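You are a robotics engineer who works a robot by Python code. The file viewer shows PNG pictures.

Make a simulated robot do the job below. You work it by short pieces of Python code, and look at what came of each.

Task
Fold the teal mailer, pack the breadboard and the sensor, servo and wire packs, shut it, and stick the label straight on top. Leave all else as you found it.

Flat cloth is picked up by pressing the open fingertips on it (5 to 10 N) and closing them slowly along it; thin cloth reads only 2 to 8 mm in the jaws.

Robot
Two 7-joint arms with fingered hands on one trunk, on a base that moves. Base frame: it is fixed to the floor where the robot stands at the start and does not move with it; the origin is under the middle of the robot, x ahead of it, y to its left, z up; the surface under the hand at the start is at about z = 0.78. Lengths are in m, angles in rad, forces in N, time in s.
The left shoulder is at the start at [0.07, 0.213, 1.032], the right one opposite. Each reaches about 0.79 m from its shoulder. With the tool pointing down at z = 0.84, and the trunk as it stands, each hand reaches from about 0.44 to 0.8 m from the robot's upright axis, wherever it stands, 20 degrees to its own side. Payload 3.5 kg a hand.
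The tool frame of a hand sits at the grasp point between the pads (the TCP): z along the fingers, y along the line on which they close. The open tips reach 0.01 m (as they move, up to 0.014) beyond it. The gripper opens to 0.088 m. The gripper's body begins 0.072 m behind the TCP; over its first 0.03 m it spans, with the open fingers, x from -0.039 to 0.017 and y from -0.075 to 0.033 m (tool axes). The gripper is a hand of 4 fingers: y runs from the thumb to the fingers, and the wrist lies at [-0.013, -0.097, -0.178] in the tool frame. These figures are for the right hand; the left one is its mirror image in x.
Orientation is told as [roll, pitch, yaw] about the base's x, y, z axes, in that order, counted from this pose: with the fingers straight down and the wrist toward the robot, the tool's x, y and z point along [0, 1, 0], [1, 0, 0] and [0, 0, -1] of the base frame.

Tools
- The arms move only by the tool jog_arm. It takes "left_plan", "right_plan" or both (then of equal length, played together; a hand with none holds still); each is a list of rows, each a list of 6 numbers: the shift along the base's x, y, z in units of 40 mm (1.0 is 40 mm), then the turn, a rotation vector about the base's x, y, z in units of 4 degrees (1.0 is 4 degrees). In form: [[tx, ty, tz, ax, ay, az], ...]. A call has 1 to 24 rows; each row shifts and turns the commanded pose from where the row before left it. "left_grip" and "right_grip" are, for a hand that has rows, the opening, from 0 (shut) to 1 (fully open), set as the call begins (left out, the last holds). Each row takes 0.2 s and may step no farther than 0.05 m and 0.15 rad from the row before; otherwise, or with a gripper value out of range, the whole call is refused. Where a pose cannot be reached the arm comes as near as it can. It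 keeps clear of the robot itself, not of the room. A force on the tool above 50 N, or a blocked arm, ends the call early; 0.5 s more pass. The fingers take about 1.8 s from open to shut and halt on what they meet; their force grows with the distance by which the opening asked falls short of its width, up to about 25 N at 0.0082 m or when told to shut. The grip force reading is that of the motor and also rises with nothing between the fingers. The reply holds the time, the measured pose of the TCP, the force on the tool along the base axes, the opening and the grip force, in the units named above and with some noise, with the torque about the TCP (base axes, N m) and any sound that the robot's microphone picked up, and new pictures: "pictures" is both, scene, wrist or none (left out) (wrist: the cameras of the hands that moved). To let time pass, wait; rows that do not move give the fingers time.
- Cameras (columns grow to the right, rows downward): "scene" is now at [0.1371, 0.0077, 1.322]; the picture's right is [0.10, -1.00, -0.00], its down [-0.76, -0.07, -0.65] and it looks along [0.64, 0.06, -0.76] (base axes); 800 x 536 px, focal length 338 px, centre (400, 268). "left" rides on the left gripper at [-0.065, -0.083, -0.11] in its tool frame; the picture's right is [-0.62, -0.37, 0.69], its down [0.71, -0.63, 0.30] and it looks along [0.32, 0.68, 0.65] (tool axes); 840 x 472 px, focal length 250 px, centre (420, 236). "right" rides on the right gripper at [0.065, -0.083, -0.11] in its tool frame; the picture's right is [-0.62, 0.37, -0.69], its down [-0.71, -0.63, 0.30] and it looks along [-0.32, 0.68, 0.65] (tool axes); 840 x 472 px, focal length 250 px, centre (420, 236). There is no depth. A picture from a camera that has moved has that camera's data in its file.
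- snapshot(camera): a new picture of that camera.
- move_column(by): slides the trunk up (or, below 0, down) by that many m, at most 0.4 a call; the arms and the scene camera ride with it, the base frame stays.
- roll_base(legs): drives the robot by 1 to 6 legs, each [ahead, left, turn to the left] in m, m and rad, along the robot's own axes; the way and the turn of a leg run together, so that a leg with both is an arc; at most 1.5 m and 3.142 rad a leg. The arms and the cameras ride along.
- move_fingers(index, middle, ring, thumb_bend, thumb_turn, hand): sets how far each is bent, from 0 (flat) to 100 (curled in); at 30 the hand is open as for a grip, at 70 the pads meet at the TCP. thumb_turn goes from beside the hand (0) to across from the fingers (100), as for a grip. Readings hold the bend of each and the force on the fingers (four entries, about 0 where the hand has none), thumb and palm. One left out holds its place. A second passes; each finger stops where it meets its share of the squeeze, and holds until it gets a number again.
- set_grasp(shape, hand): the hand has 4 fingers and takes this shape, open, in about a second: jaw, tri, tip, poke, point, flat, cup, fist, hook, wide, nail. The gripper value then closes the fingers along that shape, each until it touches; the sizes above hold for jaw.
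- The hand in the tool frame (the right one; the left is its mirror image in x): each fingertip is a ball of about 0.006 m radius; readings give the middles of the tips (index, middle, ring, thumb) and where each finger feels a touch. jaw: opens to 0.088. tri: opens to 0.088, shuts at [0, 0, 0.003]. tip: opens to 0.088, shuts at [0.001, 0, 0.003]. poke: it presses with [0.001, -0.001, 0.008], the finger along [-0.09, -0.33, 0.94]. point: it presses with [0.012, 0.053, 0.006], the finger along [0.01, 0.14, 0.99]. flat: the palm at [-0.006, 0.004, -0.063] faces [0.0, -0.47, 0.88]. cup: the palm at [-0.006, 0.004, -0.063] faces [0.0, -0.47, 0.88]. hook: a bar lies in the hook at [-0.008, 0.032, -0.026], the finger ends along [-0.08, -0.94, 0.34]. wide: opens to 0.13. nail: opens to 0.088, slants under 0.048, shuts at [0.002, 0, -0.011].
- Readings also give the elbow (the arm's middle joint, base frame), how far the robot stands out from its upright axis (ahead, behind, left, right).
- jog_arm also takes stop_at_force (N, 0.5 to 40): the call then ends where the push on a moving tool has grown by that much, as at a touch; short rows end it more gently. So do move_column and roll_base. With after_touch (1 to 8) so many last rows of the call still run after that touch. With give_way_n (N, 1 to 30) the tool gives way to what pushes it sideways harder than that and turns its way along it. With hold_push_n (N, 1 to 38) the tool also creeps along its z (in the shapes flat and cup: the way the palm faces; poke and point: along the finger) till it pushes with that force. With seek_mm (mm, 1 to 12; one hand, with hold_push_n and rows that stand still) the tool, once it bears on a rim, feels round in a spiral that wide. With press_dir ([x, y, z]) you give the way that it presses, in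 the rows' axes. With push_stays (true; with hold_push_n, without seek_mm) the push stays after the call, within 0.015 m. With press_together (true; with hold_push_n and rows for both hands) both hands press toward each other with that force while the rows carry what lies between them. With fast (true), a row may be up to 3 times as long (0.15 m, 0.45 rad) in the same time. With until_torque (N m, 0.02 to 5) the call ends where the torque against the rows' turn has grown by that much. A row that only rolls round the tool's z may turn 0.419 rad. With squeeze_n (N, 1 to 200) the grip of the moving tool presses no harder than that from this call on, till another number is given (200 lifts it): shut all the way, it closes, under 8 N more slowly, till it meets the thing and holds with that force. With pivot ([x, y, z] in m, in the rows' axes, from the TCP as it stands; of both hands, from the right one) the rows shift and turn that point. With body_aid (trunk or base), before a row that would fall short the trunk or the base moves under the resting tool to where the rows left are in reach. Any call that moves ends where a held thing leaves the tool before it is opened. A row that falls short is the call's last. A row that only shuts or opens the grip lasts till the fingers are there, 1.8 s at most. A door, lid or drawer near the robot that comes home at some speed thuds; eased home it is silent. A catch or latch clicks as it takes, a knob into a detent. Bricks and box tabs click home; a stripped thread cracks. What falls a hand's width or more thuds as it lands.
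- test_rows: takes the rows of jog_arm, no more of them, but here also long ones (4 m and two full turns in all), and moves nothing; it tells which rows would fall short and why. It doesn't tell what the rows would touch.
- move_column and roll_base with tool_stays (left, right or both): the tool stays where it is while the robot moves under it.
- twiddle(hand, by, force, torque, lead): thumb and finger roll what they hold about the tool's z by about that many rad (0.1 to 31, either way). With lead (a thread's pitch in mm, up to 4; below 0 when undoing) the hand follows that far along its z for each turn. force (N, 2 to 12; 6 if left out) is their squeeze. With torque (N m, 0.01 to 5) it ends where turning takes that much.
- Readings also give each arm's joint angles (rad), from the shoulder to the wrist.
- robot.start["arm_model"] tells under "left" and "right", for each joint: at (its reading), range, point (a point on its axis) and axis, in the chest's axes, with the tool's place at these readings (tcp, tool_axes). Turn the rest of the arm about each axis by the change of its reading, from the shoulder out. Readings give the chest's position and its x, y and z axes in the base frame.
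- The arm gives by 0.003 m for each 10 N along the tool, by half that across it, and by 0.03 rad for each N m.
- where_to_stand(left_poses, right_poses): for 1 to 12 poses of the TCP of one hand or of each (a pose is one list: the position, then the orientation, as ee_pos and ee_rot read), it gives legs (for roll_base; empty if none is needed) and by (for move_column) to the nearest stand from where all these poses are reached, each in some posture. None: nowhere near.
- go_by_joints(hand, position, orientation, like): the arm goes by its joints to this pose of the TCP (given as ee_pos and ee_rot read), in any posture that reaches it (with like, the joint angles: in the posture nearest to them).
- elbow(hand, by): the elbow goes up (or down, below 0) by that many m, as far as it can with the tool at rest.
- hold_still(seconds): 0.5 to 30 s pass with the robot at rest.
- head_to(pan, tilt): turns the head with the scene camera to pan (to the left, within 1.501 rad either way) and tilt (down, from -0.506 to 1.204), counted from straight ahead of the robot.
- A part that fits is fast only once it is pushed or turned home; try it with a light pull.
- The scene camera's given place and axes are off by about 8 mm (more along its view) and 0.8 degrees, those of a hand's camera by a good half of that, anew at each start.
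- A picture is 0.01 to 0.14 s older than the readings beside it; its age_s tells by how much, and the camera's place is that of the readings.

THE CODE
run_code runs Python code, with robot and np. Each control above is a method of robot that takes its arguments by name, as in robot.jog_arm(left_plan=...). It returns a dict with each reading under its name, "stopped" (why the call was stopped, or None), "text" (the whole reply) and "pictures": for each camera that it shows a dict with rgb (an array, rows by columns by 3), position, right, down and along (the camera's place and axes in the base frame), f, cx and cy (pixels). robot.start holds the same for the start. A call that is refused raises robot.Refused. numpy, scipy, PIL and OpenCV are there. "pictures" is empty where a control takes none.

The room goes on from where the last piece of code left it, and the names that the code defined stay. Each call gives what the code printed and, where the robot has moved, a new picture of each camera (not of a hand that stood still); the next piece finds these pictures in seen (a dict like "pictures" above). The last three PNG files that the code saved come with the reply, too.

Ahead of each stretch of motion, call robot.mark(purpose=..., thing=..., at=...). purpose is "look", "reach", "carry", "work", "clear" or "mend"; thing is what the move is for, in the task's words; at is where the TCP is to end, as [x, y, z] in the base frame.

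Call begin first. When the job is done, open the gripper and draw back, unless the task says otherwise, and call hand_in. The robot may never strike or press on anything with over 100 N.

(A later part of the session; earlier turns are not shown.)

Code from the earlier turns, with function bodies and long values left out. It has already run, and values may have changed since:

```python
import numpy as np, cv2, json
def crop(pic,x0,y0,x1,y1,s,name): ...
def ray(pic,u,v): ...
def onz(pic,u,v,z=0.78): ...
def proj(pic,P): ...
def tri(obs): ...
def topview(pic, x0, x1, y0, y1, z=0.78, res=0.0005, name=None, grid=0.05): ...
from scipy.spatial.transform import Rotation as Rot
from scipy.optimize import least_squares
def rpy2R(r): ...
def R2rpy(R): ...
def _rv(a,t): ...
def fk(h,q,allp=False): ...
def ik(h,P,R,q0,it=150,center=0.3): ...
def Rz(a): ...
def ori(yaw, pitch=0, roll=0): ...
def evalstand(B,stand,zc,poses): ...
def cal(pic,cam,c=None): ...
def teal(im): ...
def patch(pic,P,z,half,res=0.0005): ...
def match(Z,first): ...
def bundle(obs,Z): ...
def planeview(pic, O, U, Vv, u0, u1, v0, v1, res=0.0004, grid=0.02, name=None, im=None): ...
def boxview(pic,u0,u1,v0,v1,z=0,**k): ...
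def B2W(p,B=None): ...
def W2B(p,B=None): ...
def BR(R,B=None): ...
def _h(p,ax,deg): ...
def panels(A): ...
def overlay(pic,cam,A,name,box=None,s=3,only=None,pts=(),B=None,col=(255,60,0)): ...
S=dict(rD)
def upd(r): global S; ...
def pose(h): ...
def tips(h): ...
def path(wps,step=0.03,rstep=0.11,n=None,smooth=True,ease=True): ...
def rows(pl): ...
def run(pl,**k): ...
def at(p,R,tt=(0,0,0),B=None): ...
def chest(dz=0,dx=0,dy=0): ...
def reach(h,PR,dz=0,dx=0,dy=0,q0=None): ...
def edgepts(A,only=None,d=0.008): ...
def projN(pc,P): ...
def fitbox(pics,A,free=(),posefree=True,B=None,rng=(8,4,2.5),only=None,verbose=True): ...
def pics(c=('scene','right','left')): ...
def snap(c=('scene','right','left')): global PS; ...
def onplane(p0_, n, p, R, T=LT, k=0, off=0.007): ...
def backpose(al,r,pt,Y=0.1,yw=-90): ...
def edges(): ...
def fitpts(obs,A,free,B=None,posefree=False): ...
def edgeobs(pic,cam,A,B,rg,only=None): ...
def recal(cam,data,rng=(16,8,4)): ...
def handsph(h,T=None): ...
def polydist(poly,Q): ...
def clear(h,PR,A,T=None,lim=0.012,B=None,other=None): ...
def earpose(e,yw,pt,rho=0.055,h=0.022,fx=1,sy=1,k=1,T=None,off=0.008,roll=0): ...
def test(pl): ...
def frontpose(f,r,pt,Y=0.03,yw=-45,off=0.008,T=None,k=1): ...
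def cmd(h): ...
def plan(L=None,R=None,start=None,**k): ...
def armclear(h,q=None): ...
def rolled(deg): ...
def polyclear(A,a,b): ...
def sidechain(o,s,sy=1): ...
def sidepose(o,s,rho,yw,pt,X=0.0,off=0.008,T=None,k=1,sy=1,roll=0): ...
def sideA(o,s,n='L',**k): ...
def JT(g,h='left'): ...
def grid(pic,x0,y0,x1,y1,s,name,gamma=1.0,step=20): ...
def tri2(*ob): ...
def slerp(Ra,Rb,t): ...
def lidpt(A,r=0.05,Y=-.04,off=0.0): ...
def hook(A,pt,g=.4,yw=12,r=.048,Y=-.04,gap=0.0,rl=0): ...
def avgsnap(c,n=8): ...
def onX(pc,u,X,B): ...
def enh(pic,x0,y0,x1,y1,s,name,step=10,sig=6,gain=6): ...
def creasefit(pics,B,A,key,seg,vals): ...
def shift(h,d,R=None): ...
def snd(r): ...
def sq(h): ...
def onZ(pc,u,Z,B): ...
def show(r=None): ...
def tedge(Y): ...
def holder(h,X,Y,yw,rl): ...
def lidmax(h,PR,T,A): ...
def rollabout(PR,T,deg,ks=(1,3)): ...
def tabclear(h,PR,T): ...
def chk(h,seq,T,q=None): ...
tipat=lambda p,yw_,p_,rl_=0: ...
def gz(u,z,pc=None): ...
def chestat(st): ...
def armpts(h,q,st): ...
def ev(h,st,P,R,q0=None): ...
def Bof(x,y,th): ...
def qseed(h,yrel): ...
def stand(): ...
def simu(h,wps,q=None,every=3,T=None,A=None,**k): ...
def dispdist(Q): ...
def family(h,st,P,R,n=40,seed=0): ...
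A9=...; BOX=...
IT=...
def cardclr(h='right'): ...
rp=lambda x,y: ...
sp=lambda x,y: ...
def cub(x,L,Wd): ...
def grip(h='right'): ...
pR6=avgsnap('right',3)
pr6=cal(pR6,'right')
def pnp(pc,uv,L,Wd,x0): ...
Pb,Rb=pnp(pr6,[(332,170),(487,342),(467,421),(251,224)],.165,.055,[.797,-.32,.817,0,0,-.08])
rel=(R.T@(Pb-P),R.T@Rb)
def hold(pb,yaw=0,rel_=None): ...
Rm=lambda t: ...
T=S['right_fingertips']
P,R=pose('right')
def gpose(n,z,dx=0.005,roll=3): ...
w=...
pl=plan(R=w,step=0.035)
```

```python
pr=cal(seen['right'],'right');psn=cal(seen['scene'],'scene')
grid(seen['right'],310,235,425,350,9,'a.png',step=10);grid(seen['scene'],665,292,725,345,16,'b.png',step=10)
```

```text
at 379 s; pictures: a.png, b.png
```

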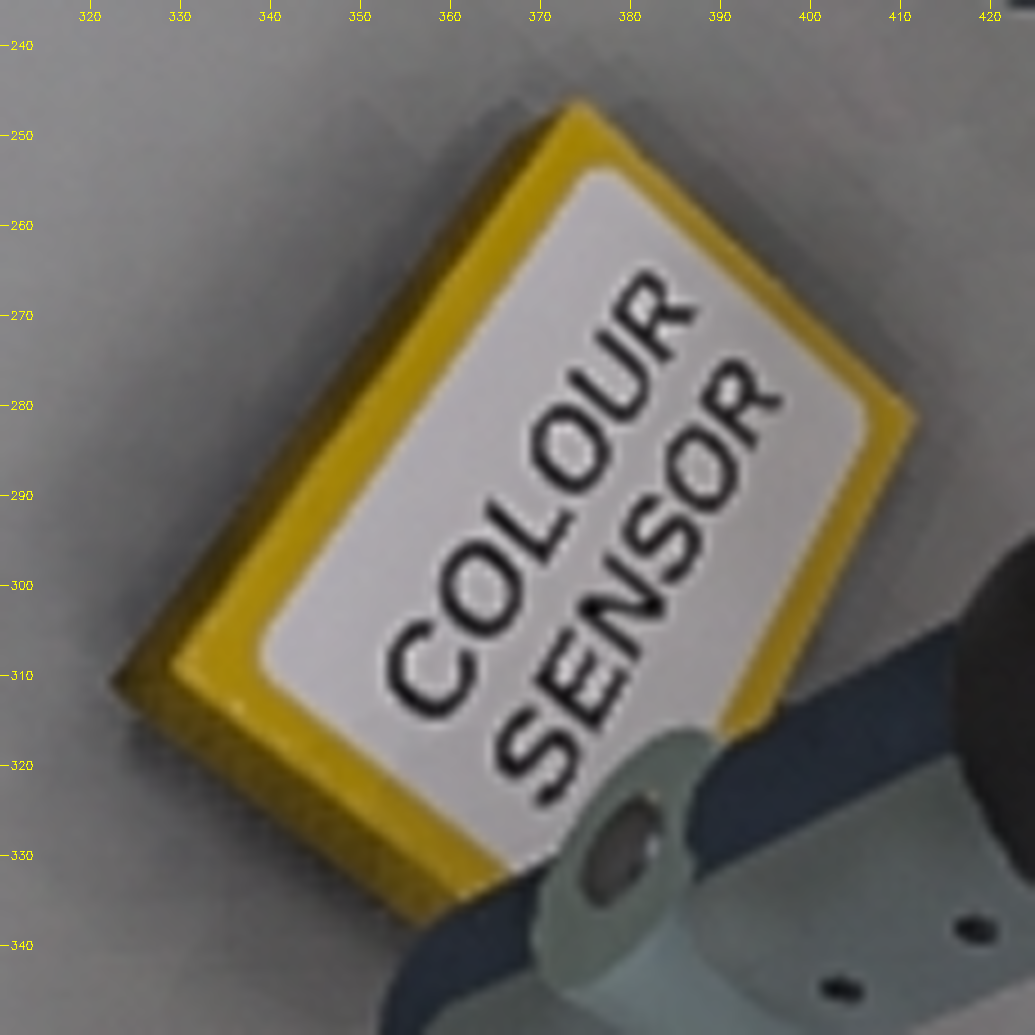

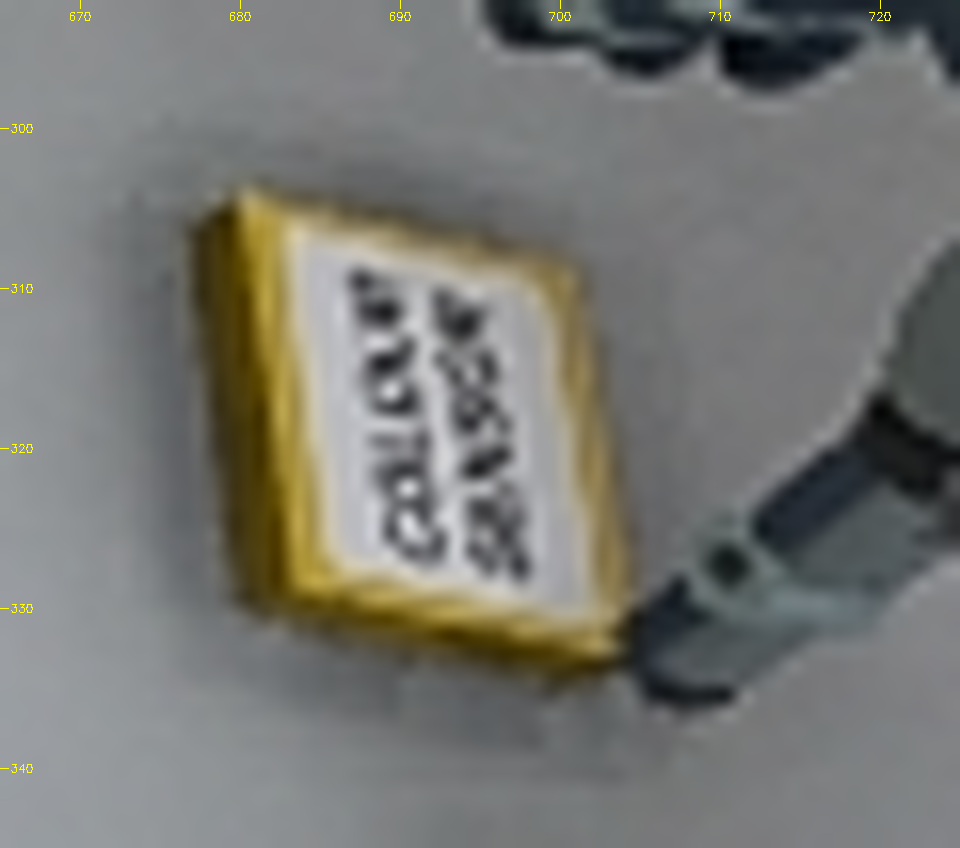

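```python
rp=lambda x,y:(310+x/9,235+y/9); sp=lambda x,y:(665+x/16,292+y/16)
def cubfit(ob,x0):
    so=least_squares(lambda x:np.concatenate([proj(pc,cub(x,x[5],x[6])[i])-u for pc,i,u in ob]),x0);print(so.x.round(4),np.degrees(so.x[3]).round(1),so.fun.round(1));return so.x
xs=cubfit([(pr,0,rp(580,97)),(pr,1,rp(920,415)),(pr,3,rp(172,665)),(pr,7,rp(110,683)),(psn,0,sp(240,190)),(psn,1,sp(578,265)),(psn,3,sp(290,592)),(psn,4,sp(192,228)),(psn,7,sp(238,610))],[.906,-.425,.793,.4,.013,.045,.059])
```

```text
[ 0.9057 -0.4258  0.7917  0.4277  0.0106  0.0451  0.0602] 24.5 [ 0.1 -0.2 -0.1  0.2 -0.1 -0.1  0.1  0.1  0.1  0.3 -0.1  0.3  0.4 -0.2 -0.4 -0.4  0.   0.1]
at 379 s; pictures: none, as the robot has not moved
```

```python
IT['sensor']=(xs[:2],24.5)
g=gpose('sensor',0.7922,roll=5)
run(plan(R=[g],step=0.015),right_grip=0.92);print(pose('right')[0],tips('right')[:,2].round(4),cardclr())
run({'right_plan':[[0]*6]},right_grip=0,squeeze_n=12);grip()
```

```text
t 382.8 stopped: None
  left B [-0.1347  0.2868  0.1771] F [-0.1 -0.2  0.4] w 0.0814 ff [0.0, 0.0, 0.1, 0.0, 0.0, 0.0] q [ 2.42  0.77 -0.14  1.88 -0.18 -0.55 -1.82]
  right B [-0.0853 -0.6702  0.0095] F [-0.2 -0.1  0. ] w 0.0812 ff [0.0, 0.1, 0.0, 0.0, 0.0, 0.0] q [ 1.2   1.24  0.42  0.81 -0.55 -0.3  -0.74]
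[ 0.9006 -0.4204  0.7923] [0.7892 0.7876 0.7897 0.7901] 0.063
t 384.6 stopped: None left_mean force: [-0.03, 0.3, 0.1] right_mean force: [-0.09, 0.13, -0.03]
  left B [-0.1346  0.2867  0.1771] F [ 0.9  0.6 -0.2] w 0.0814 ff [0.1, 0.1, 0.0, 0.1, 0.0, 0.0] q [ 2.42  0.77 -0.14  1.88 -0.18 -0.55 -1.82]
  right B [-0.0854 -0.6704  0.0095] F [ 0.4  0.6 -0.3] w 0.0664 ff [0.0, 2.3, 0.0, 0.0, 2.3, 0.1] q [ 1.2   1.24  0.41  0.81 -0.55 -0.3  -0.74]
gf 12.1 [34.0, 47.0, 46.0, 40.0, 99.0] tips z [0.7894 0.788  0.7904 0.7891] offs [None, [0.0012, -0.0041, -0.0002], None, [0.0011, 0.0051, -0.0004]]
at 385 s; pictures: scene, right
```

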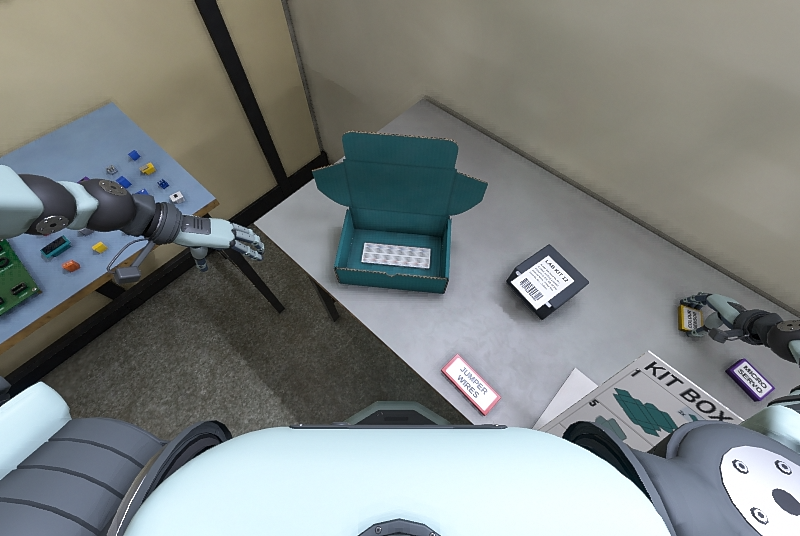

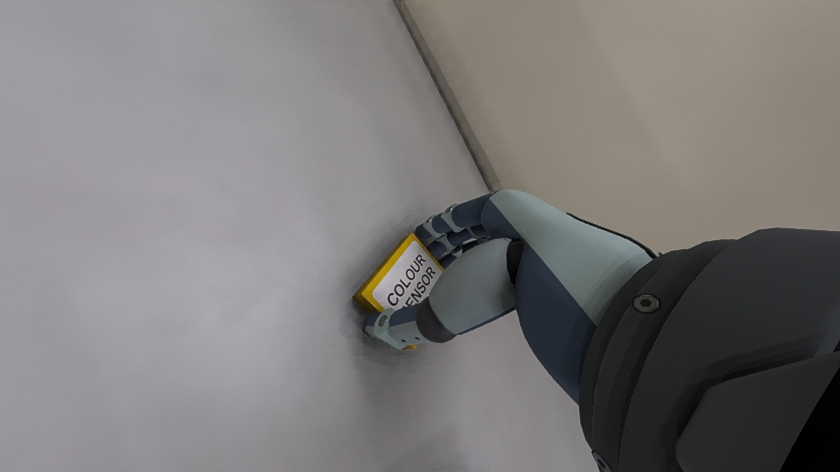

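```python
robot.mark(purpose='carry',thing='sensor pack',at=B2W([0.008,0.005,0.022]).tolist())
run({'right_plan':[[0,0,z/.04,0,0,0] for z in [0,0.002,.005,.008,.01]]});grip()
```

```text
t 386.5 stopped: None
  left B [-0.1347  0.2869  0.1771] F [-0.9 -0.6  0.5] w 0.0814 ff [0.0, 0.0, 0.1, 0.0, 0.0, 0.0] q [ 2.42  0.77 -0.14  1.88 -0.18 -0.55 -1.82]
  right B [-0.0864 -0.671   0.034 ] F [-0.4  1.4  0.1] w 0.0606 ff [0.3, 8.1, 1.9, 0.1, 10.3, 0.0] q [ 1.51  1.31  0.24  0.96 -0.45 -0.31 -0.85]
gf 12.1 [41.0, 46.0, 47.0, 45.0, 99.0] tips z [0.811  0.8132 0.8149 0.8138] offs [[0.0001, -0.0063, -0.0033], [0.0009, -0.0039, 0.0005], [0.0011, -0.0044, -0.0002], [-0.0006, 0.004, 0.0002]]
at 387 s; pictures: scene, right
```

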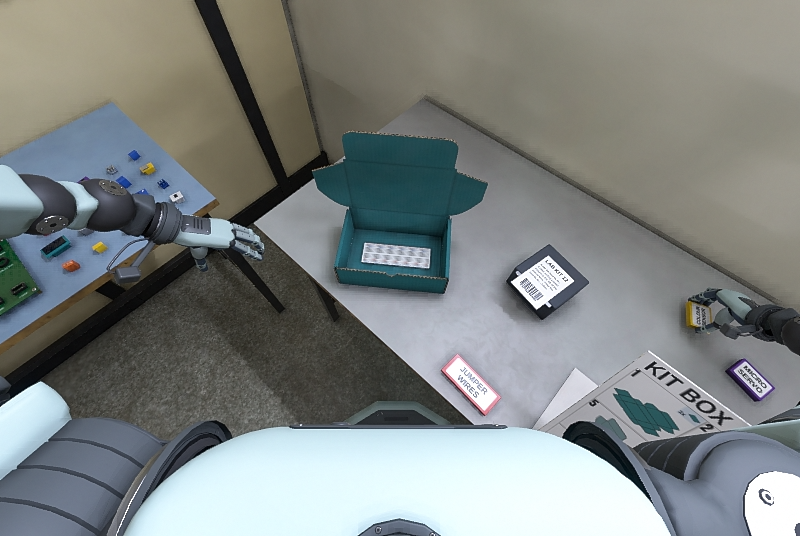

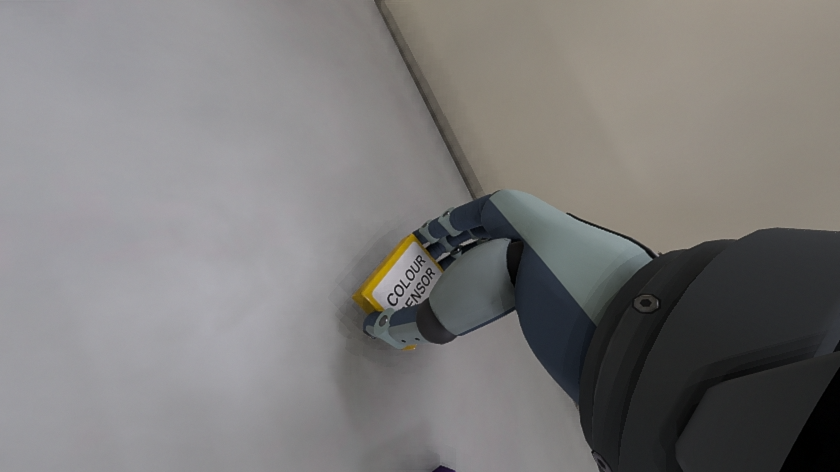

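```python
Pg=np.array([0.9006,-0.4204,0.7923]);Rg=gpose('sensor',0,roll=5)[1]
rel=(Rg.T@(np.r_[xs[:2],0.7917]-Pg)+[0,-.002,0],Rg.T@Rz(xs[3]))
P,R=pose('right');Rm=lambda t:slerp(R,hold([0,0,0])[1],t)
w=[(P+[-.012,.03,.05],Rm(.03)),(np.array([0.80,-0.21,0.905]),Rm(.4)),hold([-.008,-.13,.122]),hold([.005,-.002,.11]),hold([.007,0.003,.06]),hold([.008,0.003,.032])]
pl=plan(R=w,step=0.035)
q=simu('right',[(P,R)]+w,T=S['right_fingertips'],step=.035,every=3)
robot.mark(purpose='carry',thing='sensor pack',at=hold([.008,0.003,.0225])[0].tolist())
if test(pl):
    run(pl);grip()
    if not S['stopped'] and S['right_finger_force']>8:
        run(plan(R=[hold([.008,0.003,.016])],n=4,ease=False),stop_at_force=2.0);grip()
```

```text
0 [ 0.9   -0.422  0.817] m0.90 card 0.081 hand-card 0.193 disp 0.207 body 0.28 el [ 0.63 -0.43  1.2 ] [ 1.46  1.3   0.26  0.93 -0.46 -0.31 -0.83] 
3 [ 0.881 -0.375  0.875] m0.53 card 0.119 hand-card 0.160 disp 0.186 body 0.28 el [ 0.62 -0.44  1.28] [ 2.44  1.27 -0.48  1.39 -0.25 -0.18 -0.98] 
6 [ 0.836 -0.283  0.899] m0.50 card 0.114 hand-card 0.106 disp 0.093 body 0.26 el [ 0.64 -0.4   1.34] [ 2.47  1.01 -0.53  1.77 -0.29  0.11 -0.87] 
9 [ 0.789 -0.186  0.905] m0.50 card 0.075 hand-card 0.077 disp 0.038 body 0.24 el [ 0.65 -0.36  1.35] [ 2.38  0.89 -0.28  2.02 -0.14  0.37 -0.76] 
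12 [ 0.746 -0.091  0.905] m0.41 card 0.088 hand-card 0.090 disp 0.037 body 0.22 el [ 0.66 -0.28  1.35] [ 2.2   0.69  0.05  2.11  0.06  0.56 -0.48] 
15 [0.704 0.004 0.905] m0.45 card 0.153 hand-card 0.162 disp 0.053 body 0.19 el [ 0.66 -0.19  1.35] [ 2.07  0.41  0.34  2.06  0.35  0.61 -0.1 ] 
18 [0.658 0.099 0.905] m0.53 card 0.215 hand-card 0.253 disp 0.141 body 0.17 el [ 0.62 -0.11  1.33] [1.98 0.13 0.56 1.9  0.59 0.52 0.18] 
21 [0.609 0.194 0.895] m0.46 card 0.188 hand-card 0.350 disp 0.234 body 0.18 el [ 0.62 -0.07  1.25] [1.65 0.06 1.05 1.54 0.99 0.55 0.03] 
24 [0.609 0.201 0.815] m0.48 card 0.143 hand-card 0.350 disp 0.207 body 0.17 el [ 0.61 -0.08  1.16] [ 1.34  0.08  1.17  1.31  0.85  0.72 -0.3 ] 
24 rows: ok
t 393.2 stopped: None
  left B [-0.1348  0.2893  0.1755] F [ 0.2 -0.1  0.1] w 0.0814 ff [0.1, 0.0, 0.0, 0.0, 0.0, 0.0] q [ 2.42  0.77 -0.15  1.88 -0.18 -0.55 -1.82]
  right B [0.0087 0.0099 0.035 ] F [-0.2 -0.1 -0.2] w 0.0581 ff [0.4, 7.5, 1.7, 0.0, 9.6, 0.0] q [ 1.64 -0.21  0.61  1.37  0.67  0.42  0.23]
gf 12.2 [42.0, 46.0, 47.0, 48.0, 99.0] tips z [0.8125 0.8124 0.8157 0.816 ] offs [[-0.0001, -0.0054, -0.0022], [-0.0003, -0.0039, -0.0015], [0.0011, -0.0038, -0.0002], [-0.0004, 0.0034, 0.0005]]
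t 394.8 stopped: stopped in row 4 (right hand): the force on the tool changed by as much as was asked; the commanded pose now lies on the row's line, as far along as the tool got
  left B [-0.1344  0.2894  0.1753] F [ 0.5 -0.5 -0.5] w 0.0814 ff [0.1, 0.0, 0.0, 0.0, 0.1, 0.0] q [ 2.42  0.77 -0.15  1.88 -0.18 -0.55 -1.82]
  right B [0.0079 0.0108 0.021 ] F [ 0.  -0.7  0.1] w 0.0582 ff [0.7, 7.8, 1.7, 0.0, 10.0, 0.0] q [ 1.6  -0.22  0.58  1.34  0.64  0.43  0.22]
gf 11.7 [42.0, 47.0, 48.0, 47.0, 99.0] tips z [0.7986 0.8005 0.8019 0.8018] offs [[0.0007, -0.0048, -0.0034], [0.0008, -0.0034, 0.0004], [0.0025, -0.0043, -0.0001], [-0.0013, 0.0043, -0.0002]]
at 395 s; pictures: scene, right
```

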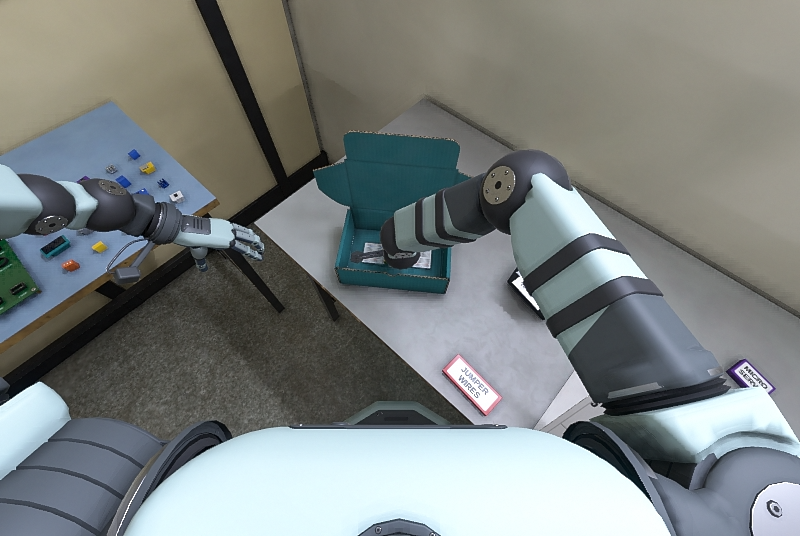

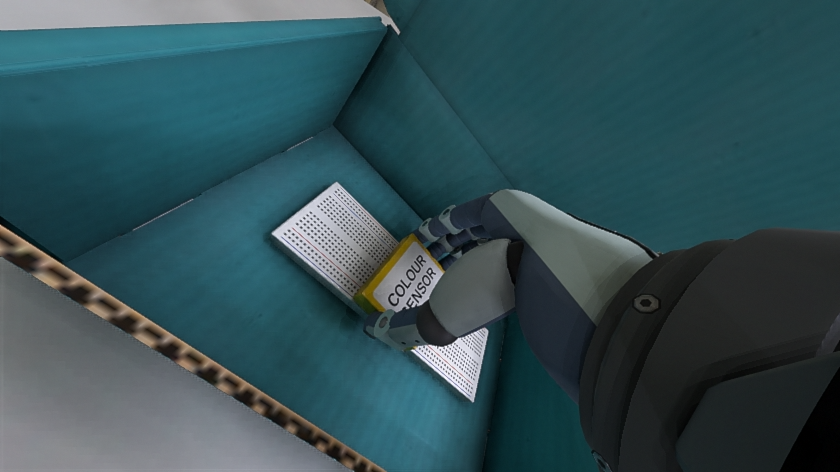

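```python
robot.mark(purpose='clear',thing='sensor pack',at=B2W([0.005,0,0.11]).tolist())
run({'right_plan':[[0]*6]},right_grip=0.86)
P,R=pose('right');Rs=gpose('servo',0,roll=4)[1]
w=[(B2W([.006,.009,.06]),R),(B2W([.0,-.01,.112]),R),(B2W([-.015,-.13,.122]),slerp(R,Rs,.12)),(np.array([0.80,-0.20,0.905]),slerp(R,Rs,.5)),(np.array([0.85,-0.48,0.89]),slerp(R,Rs,.93)),gpose('servo',0.845,roll=4)]
pl=plan(R=w,step=0.04)
q=simu('right',[(P,R)]+w+[gpose('servo',.794,roll=4)],T=JT(.86,'right'),step=.04,every=2)
test(pl)
```

```text
t 396.7 stopped: None left_mean force: [0.06, -0.15, -0.01] right_mean force: [0.2, 0.15, 0.16]
  left B [-0.1348  0.2893  0.1755] F [-0.4  0.   0.6] w 0.0814 ff [0.0, 0.1, 0.1, 0.0, 0.0, 0.0] q [ 2.42  0.77 -0.15  1.88 -0.18 -0.55 -1.82]
  right B [0.0076 0.0108 0.0211] F [ 1.3 -0.5  0. ] w 0.0779 ff [0.1, 0.1, 0.0, 0.1, 0.0, 0.1] q [ 1.6  -0.22  0.58  1.34  0.64  0.43  0.22]
0 [0.608 0.202 0.804] m0.42 card 0.160 hand-card 0.350 disp 0.205 body 0.17 el [ 0.6  -0.07  1.17] [ 1.4   0.02  1.01  1.3   0.79  0.64 -0.19] tip1/base:10 tip3/base:12 tip2/base:12
2 [0.609 0.195 0.863] m0.49 card 0.164 hand-card 0.348 disp 0.223 body 0.18 el [ 0.62 -0.08  1.2 ] [ 1.49  0.1   1.16  1.47  0.98  0.67 -0.13] 
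4 [0.626 0.15  0.901] m0.49 card 0.190 hand-card 0.309 disp 0.195 body 0.19 el [ 0.63 -0.1   1.27] [1.73 0.16 0.96 1.73 0.97 0.58 0.14] 
6 [0.665 0.072 0.905] m0.53 card 0.179 hand-card 0.234 disp 0.118 body 0.19 el [ 0.67 -0.16  1.28] [1.79 0.4  0.88 1.94 0.94 0.66 0.13] 
8 [0.703 0.002 0.905] m0.46 card 0.141 hand-card 0.172 disp 0.057 body 0.20 el [ 0.68 -0.23  1.29] [1.84 0.64 0.8  2.05 0.88 0.71 0.04] 
10 [ 0.743 -0.068  0.905] m0.43 card 0.098 hand-card 0.120 disp 0.038 body 0.21 el [ 0.68 -0.31  1.28] [ 1.89  0.92  0.73  2.08  0.78  0.73 -0.17] 
12 [ 0.778 -0.138  0.905] m0.45 card 0.070 hand-card 0.083 disp 0.038 body 0.23 el [ 0.65 -0.39  1.27] [ 1.97  1.19  0.66  2.06  0.71  0.7  -0.41] 
14 [ 0.803 -0.211  0.905] m0.49 card 0.064 hand-card 0.071 disp 0.048 body 0.26 el [ 0.61 -0.46  1.24] [ 2.09  1.48  0.61  2.02  0.71  0.66 -0.64] 
16 [ 0.823 -0.289  0.904] m0.58 card 0.055 hand-card 0.086 disp 0.097 body 0.28 el [ 0.56 -0.5   1.2 ] [ 2.17  1.77  0.68  1.93  0.78  0.63 -0.88] 
18 [ 0.839 -0.369  0.9  ] m0.63 card 0.041 hand-card 0.103 disp 0.164 body 0.28 el [ 0.52 -0.52  1.17] [ 2.15  1.94  0.81  1.79  0.8   0.57 -1.07] 
20 [ 0.849 -0.447  0.894] m0.55 card 0.033 hand-card 0.113 disp 0.215 body 0.27 el [ 0.5  -0.53  1.17] [ 2.13  2.02  0.89  1.62  0.77  0.49 -1.19] 
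22 [ 0.849 -0.527  0.875] m0.51 card 0.022 hand-card 0.116 disp 0.263 body 0.27 el [ 0.49 -0.53  1.16] [ 2.11  2.05  0.89  1.38  0.68  0.35 -1.32] 
24 [ 0.849 -0.556  0.814] m0.54 card -0.011 hand-card 0.124 disp 0.264 body 0.27 el [ 0.51 -0.52  1.14] [ 2.29  2.02  0.55  1.15  0.48  0.23 -1.36] 
25 [ 0.849 -0.556  0.794] m0.54 card -0.020 hand-card 0.132 disp 0.259 body 0.26 el [ 0.51 -0.51  1.13] [ 2.39  2.02  0.41  1.08  0.43  0.2  -1.38] 
24 rows: ok
at 398 s; pictures: scene, right
```

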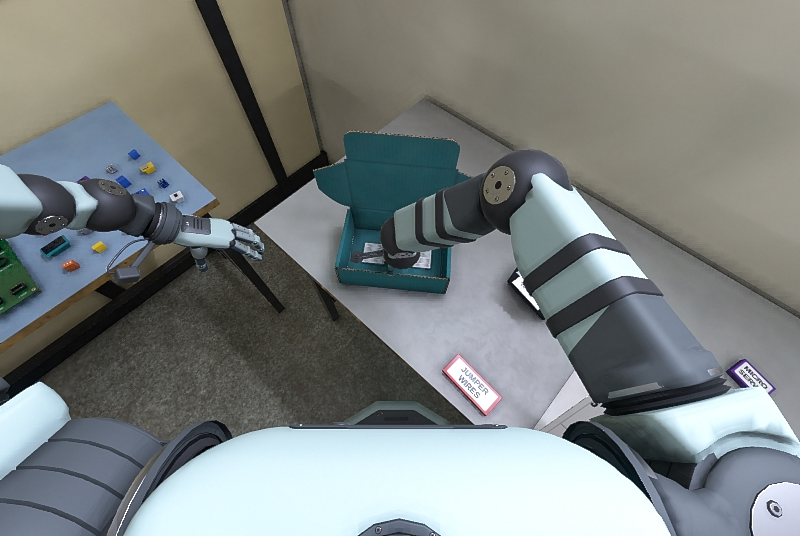

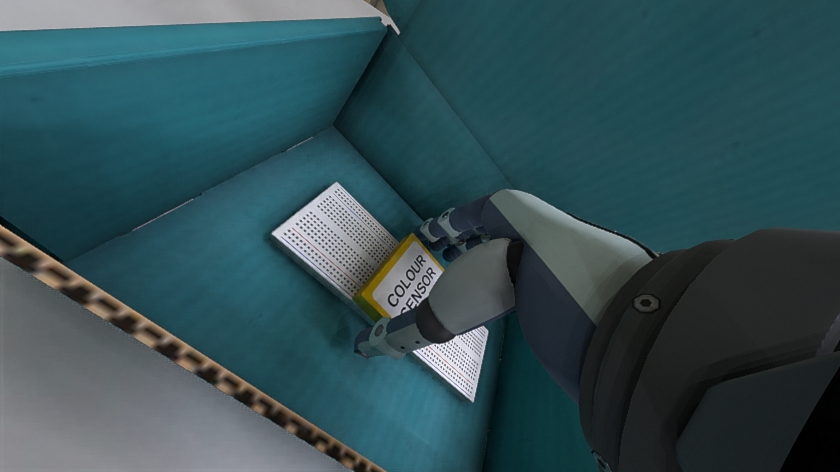

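```python
w[-2]=(np.array([0.845,-0.44,0.90]),slerp(R,Rs,.9));w[-1]=gpose('servo',0.872,roll=4)
pl=plan(R=w,step=0.04);rw=pl['right_plan'];print(len(rw))
robot.mark(purpose='reach',thing='servo pack',at=gpose('servo',.794,roll=4)[0].tolist())
run(pl);print(S['right_elbow'],cardclr())
q=simu('right',[pose('right'),gpose('servo',.794,roll=4)],T=JT(.86,'right'),step=.02,every=1)
overlay(avgsnap('right',2),'right',None,'a.png',box=(250,200,520,440),s=4,pts=cub(np.r_[IT['servo'][0],.796,np.radians(-21.5),.014],.069,.047))
```

```text
24
t 404.3 stopped: None
  left B [-0.1345  0.2872  0.176 ] F [1.2 0.3 0.6] w 0.0814 ff [0.0, 0.0, 0.0, 0.0, 0.1, 0.0] q [ 2.41  0.77 -0.14  1.87 -0.18 -0.55 -1.82]
  right B [-0.2008 -0.757   0.0885] F [ 0.  -0.4 -0.1] w 0.0773 ff [0.0, 0.0, 0.0, 0.0, 0.0, 0.1] q [ 2.58  1.25 -0.96  1.35 -0.24  0.11 -0.27]
[0.6124, -0.4556, 1.2928] 0.094
0 [ 0.851 -0.556  0.871] m0.50 card 0.095 hand-card 0.118 disp 0.285 body 0.28 el [ 0.62 -0.45  1.29] [ 2.47  1.22 -0.91  1.35 -0.28  0.12 -0.22] 
1 [ 0.851 -0.556  0.864] m0.51 card 0.090 hand-card 0.118 disp 0.282 body 0.28 el [ 0.62 -0.45  1.28] [ 2.45  1.25 -0.88  1.33 -0.26  0.12 -0.23] 
2 [ 0.85  -0.556  0.848] m0.54 card 0.081 hand-card 0.118 disp 0.275 body 0.28 el [ 0.61 -0.46  1.27] [ 2.43  1.31 -0.81  1.29 -0.23  0.12 -0.28] 
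3 [ 0.85  -0.556  0.833] m0.57 card 0.071 hand-card 0.120 disp 0.270 body 0.29 el [ 0.61 -0.47  1.25] [ 2.4   1.37 -0.72  1.25 -0.19  0.12 -0.34] 
4 [ 0.849 -0.556  0.817] m0.58 card 0.058 hand-card 0.124 disp 0.265 body 0.29 el [ 0.6  -0.48  1.24] [ 2.38  1.45 -0.61  1.21 -0.13  0.11 -0.43] 
5 [ 0.849 -0.556  0.801] m0.57 card 0.043 hand-card 0.129 disp 0.261 body 0.29 el [ 0.59 -0.49  1.22] [ 2.4   1.55 -0.49  1.16 -0.05  0.1  -0.56] 
6 [ 0.849 -0.556  0.794] m0.54 card 0.034 hand-card 0.132 disp 0.259 body 0.29 el [ 0.58 -0.49  1.21] [ 2.43  1.61 -0.45  1.13 -0.01  0.09 -0.63]
at 405 s; pictures: scene, right, a.png
```

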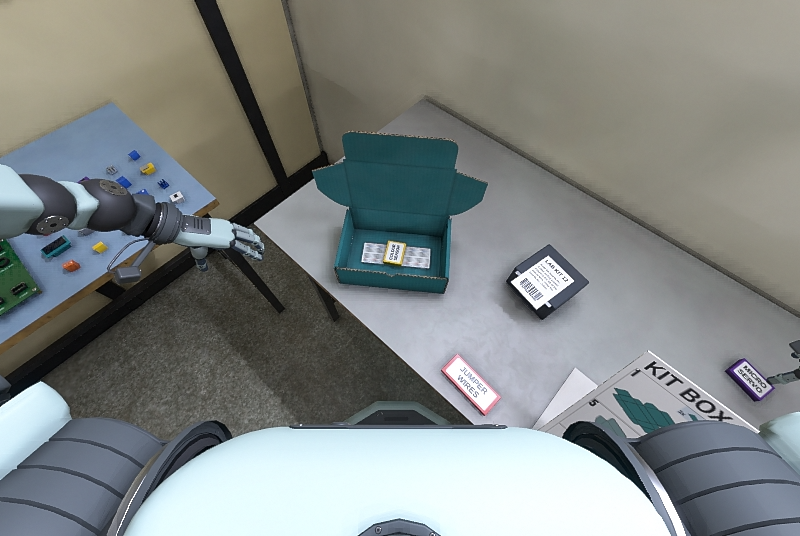

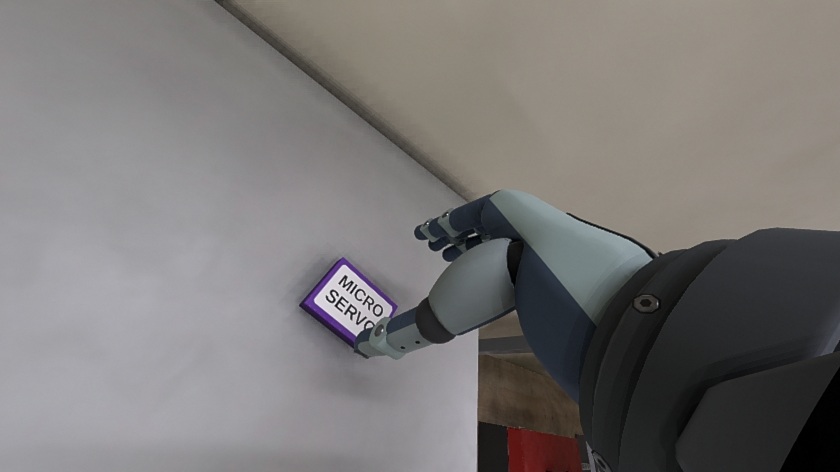

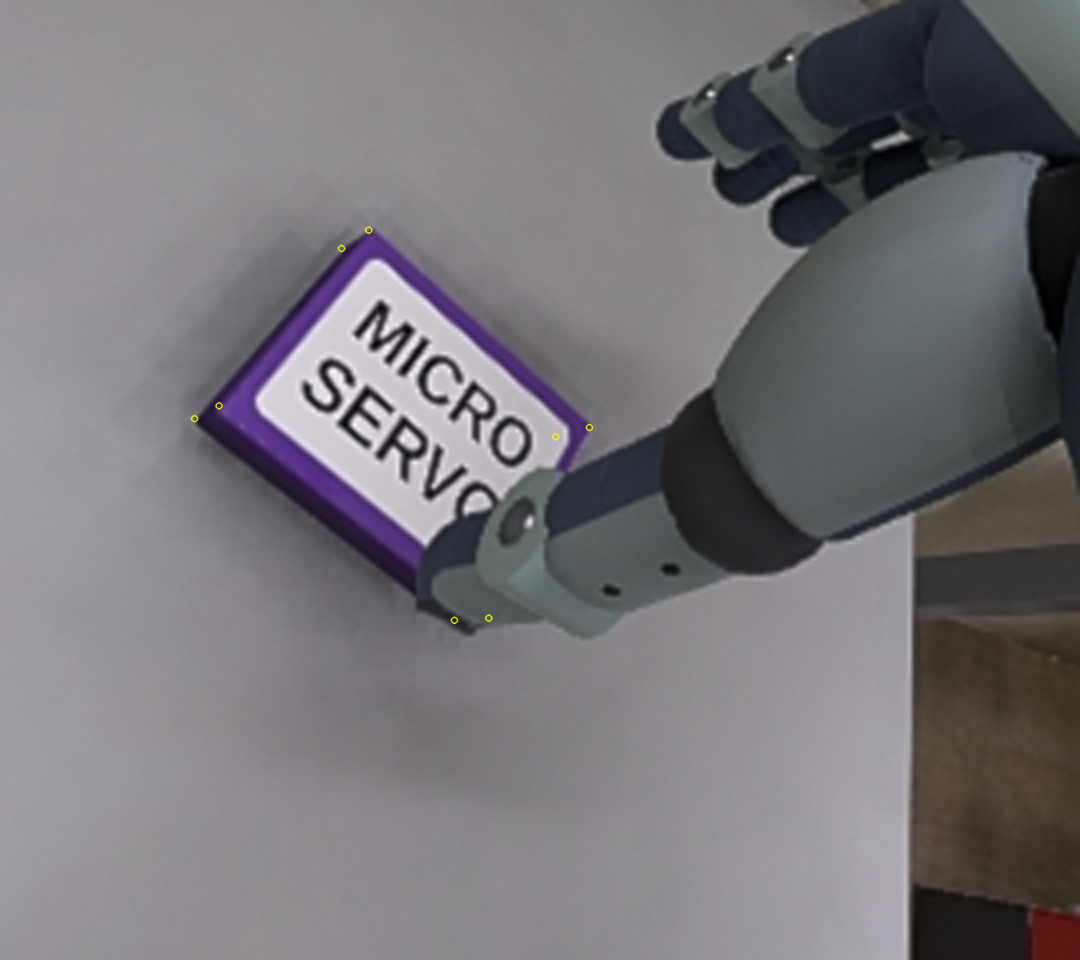

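```python
pS7=seen['scene'];grid(pS7,350,230,445,280,12,'a.png',step=10)
g=gpose('servo',0.7945,roll=4)
run(plan(R=[g],step=0.025));print(pose('right')[0],tips('right')[:,2].round(4),cardclr())
run({'right_plan':[[0]*6]},right_grip=0,squeeze_n=12);grip()
Pg,Rg=pose('right')
robot.mark(purpose='carry',thing='servo pack',at=B2W([0.008,0.068,0.024]).tolist())
run({'right_plan':[[0,0,z/.04,0,0,0] for z in [0,0,0.003,.007,.01,.01]]});grip()
```

```text
t 408.6 stopped: None
  left B [-0.1345  0.2872  0.176 ] F [0.1 0.4 0.2] w 0.0814 ff [0.0, 0.0, 0.0, 0.0, 0.1, 0.1] q [ 2.41  0.77 -0.14  1.87 -0.18 -0.55 -1.82]
  right B [-0.2044 -0.7569  0.0114] F [ 1.2 -0.   0.1] w 0.0773 ff [0.1, 0.0, 0.0, 0.0, 0.1, 0.1] q [ 2.55  1.58 -0.61  1.14 -0.04  0.09 -0.6 ]
[ 0.8478 -0.5579  0.7942] [0.7903 0.7888 0.7927 0.793 ] 0.037
t 410.4 stopped: None left_mean force: [0.25, 0.06, 0.21] right_mean force: [0.09, -0.16, 0.12]
  left B [-0.1346  0.2872  0.176 ] F [-0.6  0.5 -0.5] w 0.0814 ff [0.0, 0.0, 0.0, 0.1, 0.0, 0.0] q [ 2.41  0.77 -0.14  1.87 -0.18 -0.55 -1.82]
  right B [-0.2042 -0.7565  0.0111] F [1. 1. 0.] w 0.0547 ff [0.0, 4.9, 0.1, 0.0, 5.0, 0.0] q [ 2.56  1.59 -0.61  1.14 -0.04  0.09 -0.6 ]
gf 12.2 [35.0, 47.0, 47.0, 50.0, 99.0] tips z [0.7893 0.7896 0.7923 0.7919] offs [None, [0.0002, -0.0037, 0.0005], None, [-0.0011, 0.0056, -0.0006]]
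t 412.2 stopped: None
  left B [-0.1346  0.2872  0.1759] F [ 0.3 -0.7  0.3] w 0.0814 ff [0.0, 0.0, 0.1, 0.0, 0.1, 0.0] q [ 2.41  0.77 -0.14  1.87 -0.18 -0.55 -1.82]
  right B [-0.2036 -0.7557  0.0408] F [-0.4 -0.4 -0.7] w 0.0516 ff [0.0, 8.0, 1.2, 0.0, 9.4, 0.0] q [ 2.49  1.42 -0.74  1.24 -0.16  0.11 -0.4 ]
gf 12.0 [42.0, 48.0, 48.0, 52.0, 100.0] tips z [0.8179 0.8194 0.8221 0.8216] offs [None, [-0.0001, -0.0042, -0.0006], [0.0002, -0.0041, 0.0002], [0.0003, 0.004, -0.0007]]
at 412 s; pictures: scene, right, a.png
```

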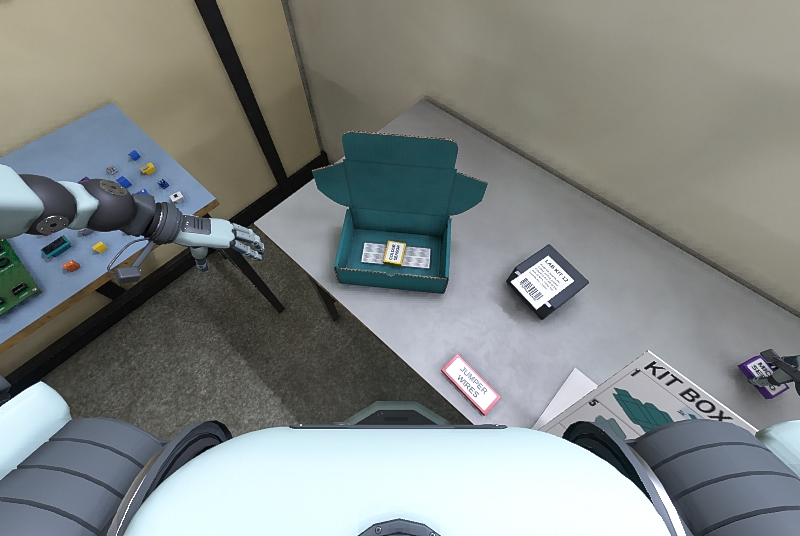

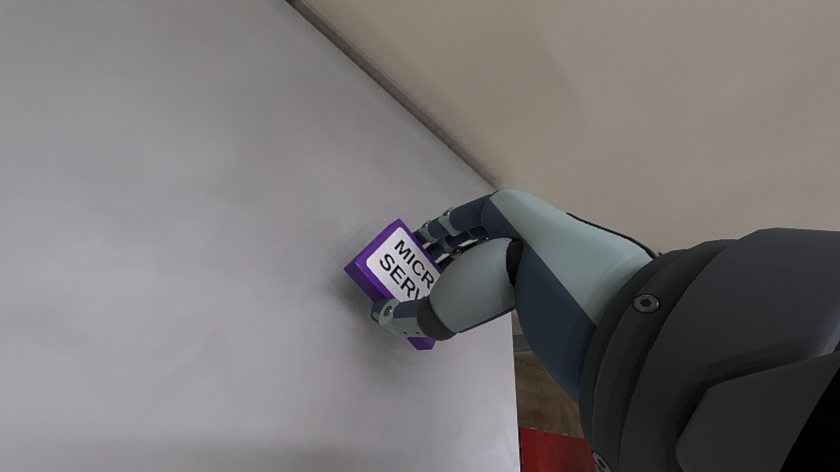

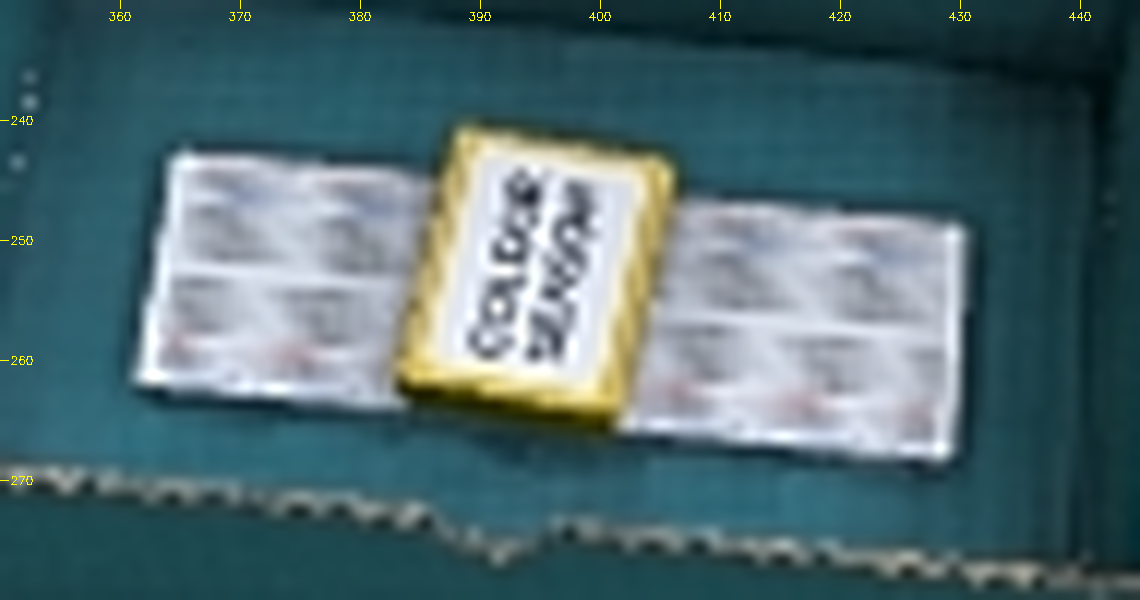

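```python
pR7=avgsnap('right',3);pr7=cal(pR7,'right');ps7=cal(pS7,'scene')
grid(pR7,335,205,455,360,7,'a.png',step=10,gamma=.7)
sp=lambda x,y:(350+x/12,230+y/12)
print('sensor',[onZ(ps7,sp(*u),.0215,BOX).round(3) for u in [(457,124),(677,157),(622,408),(395,372)]])
print('bb',[onZ(ps7,sp(*u),.0105,BOX).round(3) for u in [(172,150),(967,223),(952,463),(133,385)]])
```

```text
sensor [array([0.039, 0.024, 0.021]), array([ 0.036, -0.022,  0.021]), array([-0.023, -0.017,  0.021]), array([-0.02 ,  0.029,  0.021])]
bb [array([0.033, 0.083, 0.01 ]), array([ 0.033, -0.082,  0.01 ]), array([-0.022, -0.083,  0.01 ]), array([-0.023,  0.082,  0.01 ])]
at 415 s; pictures: a.png
```

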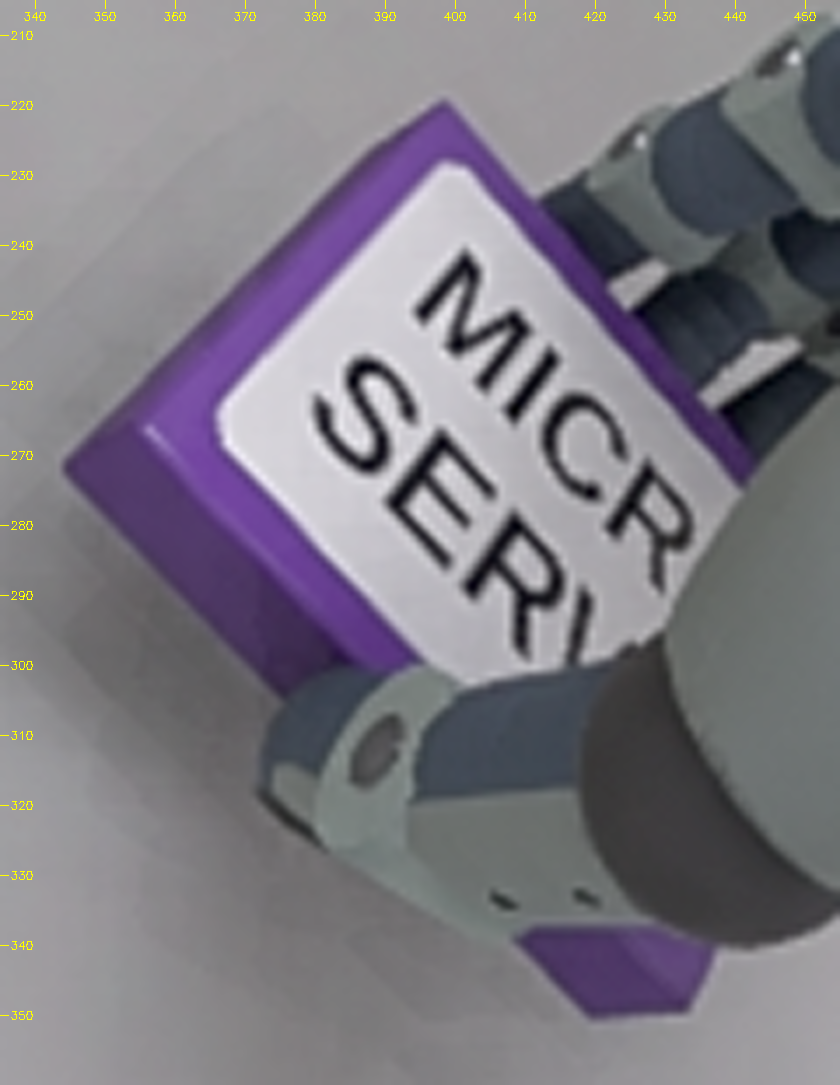

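```python
rp=lambda x,y:(335+x/7,205+y/7)
def pnp8(pc,ob,L,Wd,H,x0):
    c=np.array([[1,1,0],[1,-1,0],[-1,-1,0],[-1,1,0]])*[Wd/2,L/2,0];c=np.vstack([c,c-[0,0,H]])
    f=lambda x:np.concatenate([proj(pc,x[:3]+Rot.from_rotvec(x[3:]).apply(c[i]))-u for i,u in ob])
    so=least_squares(f,x0);print('pnp',so.x[:3].round(4),np.degrees(so.x[3:]).round(1),np.abs(so.fun).max().round(1));return so.x[:3],Rot.from_rotvec(so.x[3:]).as_matrix()
Pb,Rb=pnp8(pr7,[(0,rp(446,98)),(3,rp(137,422)),(7,rp(62,466)),(6,rp(590,1020)),(2,rp(689,1010))],.069,.047,.014,[.85,-.56,.826,0,0,-.37])
P,R=pose('right');rel=(R.T@(Pb-P),R.T@Rb);print(rel[0],Pg,P)
Rm=lambda t:slerp(R,hold([0,0,0])[1],t)
Yv=0.067
w=[(P+[0,.02,.05],Rm(.02)),(np.array([0.84,-0.40,0.902]),Rm(.18)),(np.array([0.80,-0.20,0.907]),Rm(.5)),hold([-.012,-.11,.125]),hold([.003,Yv-.004,.112]),hold([.005,Yv,.065]),hold([.005,Yv,.035])]
pl=plan(R=w,step=0.04)
q=simu('right',[(P,R)]+w,T=S['right_fingertips'],step=.04,every=3);test(pl)
```

```text
pnp [ 0.8456 -0.5613  0.826 ] [ -0.3  -1.2 -26.9] 0.6
[-0.005  -0.0003 -0.0027] [ 0.8477 -0.5575  0.7939] [ 0.8478 -0.5565  0.8236]
0 [ 0.848 -0.556  0.824] m0.50 card 0.062 hand-card 0.121 disp 0.268 body 0.29 el [ 0.6  -0.47  1.25] [ 2.47  1.43 -0.71  1.23 -0.15  0.11 -0.41] 
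3 [ 0.847 -0.505  0.887] m0.50 card 0.102 hand-card 0.114 disp 0.254 body 0.27 el [ 0.63 -0.42  1.32] [ 2.47  1.09 -0.91  1.54 -0.29  0.2  -0.22] 
6 [ 0.838 -0.38   0.903] m0.52 card 0.101 hand-card 0.104 disp 0.177 body 0.24 el [ 0.64 -0.38  1.36] [ 2.45  0.9  -0.71  1.83 -0.17  0.37 -0.24] 
9 [ 0.817 -0.264  0.906] m0.52 card 0.082 hand-card 0.084 disp 0.077 body 0.23 el [ 0.65 -0.33  1.37] [ 2.36  0.77 -0.43  2.   -0.06  0.48 -0.24] 
12 [ 0.784 -0.152  0.907] m0.44 card 0.080 hand-card 0.082 disp 0.039 body 0.21 el [ 0.66 -0.26  1.37] [ 2.24  0.59 -0.14  2.07  0.08  0.56 -0.14] 
15 [ 0.732 -0.046  0.907] m0.43 card 0.131 hand-card 0.133 disp 0.043 body 0.18 el [ 0.65 -0.19  1.37] [2.14 0.37 0.13 2.08 0.24 0.58 0.01] 
18 [0.674 0.058 0.906] m0.52 card 0.205 hand-card 0.214 disp 0.102 body 0.16 el [ 0.62 -0.12  1.36] [2.07 0.12 0.35 1.99 0.37 0.52 0.13] 
21 [0.61  0.175 0.903] m0.47 card 0.200 hand-card 0.330 disp 0.222 body 0.18 el [ 0.62 -0.08  1.28] [1.77 0.07 0.9  1.66 0.84 0.47 0.02] 
24 [0.573 0.25  0.878] m0.35 card 0.172 hand-card 0.406 disp 0.285 body 0.17 el [ 0.59 -0.05  1.18] [ 1.4  -0.05  1.35  1.23  1.03  0.66 -0.36] 
26 [0.572 0.252 0.815] m0.38 card 0.136 hand-card 0.401 disp 0.264 body 0.14 el [ 0.57 -0.07  1.11] [ 1.12 -0.02  1.54  1.08  0.81  0.85 -0.79] 
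26 rows: ok
at 417 s; pictures: scene
```

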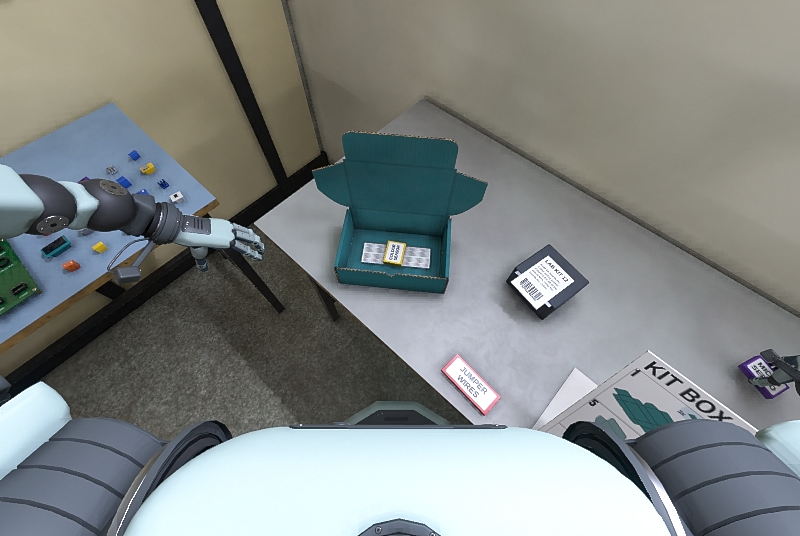

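```python
pl=plan(R=w,step=0.04,n=24)
robot.mark(purpose='carry',thing='servo pack',at=hold([.005,Yv,.025])[0].tolist())
run(pl);grip()
if not S['stopped'] and S['right_finger_force']>8:
    run(plan(R=[hold([.005,Yv,.019])],n=4,ease=False),stop_at_force=2.0);grip()
```

```text
Traceback (most recent call last):
  File "code154", line 3, in <module>
    run(pl);grip()
    ~~~^^^^
  File "code12", line 89, in run
    r=upd(robot.jog_arm(**{a:b[idx[i]:idx[i+1]] for a,b in pl.items()},**k))
          ~~~~~~~~~~~~~^^^^^^^^^^^^^^^^^^^^^^^^^^^^^^^^^^^^^^^^^^^^^^^^^^^^
Refused: row 19 steps farther than a row can; nothing moved
at 417 s; pictures: scene
```

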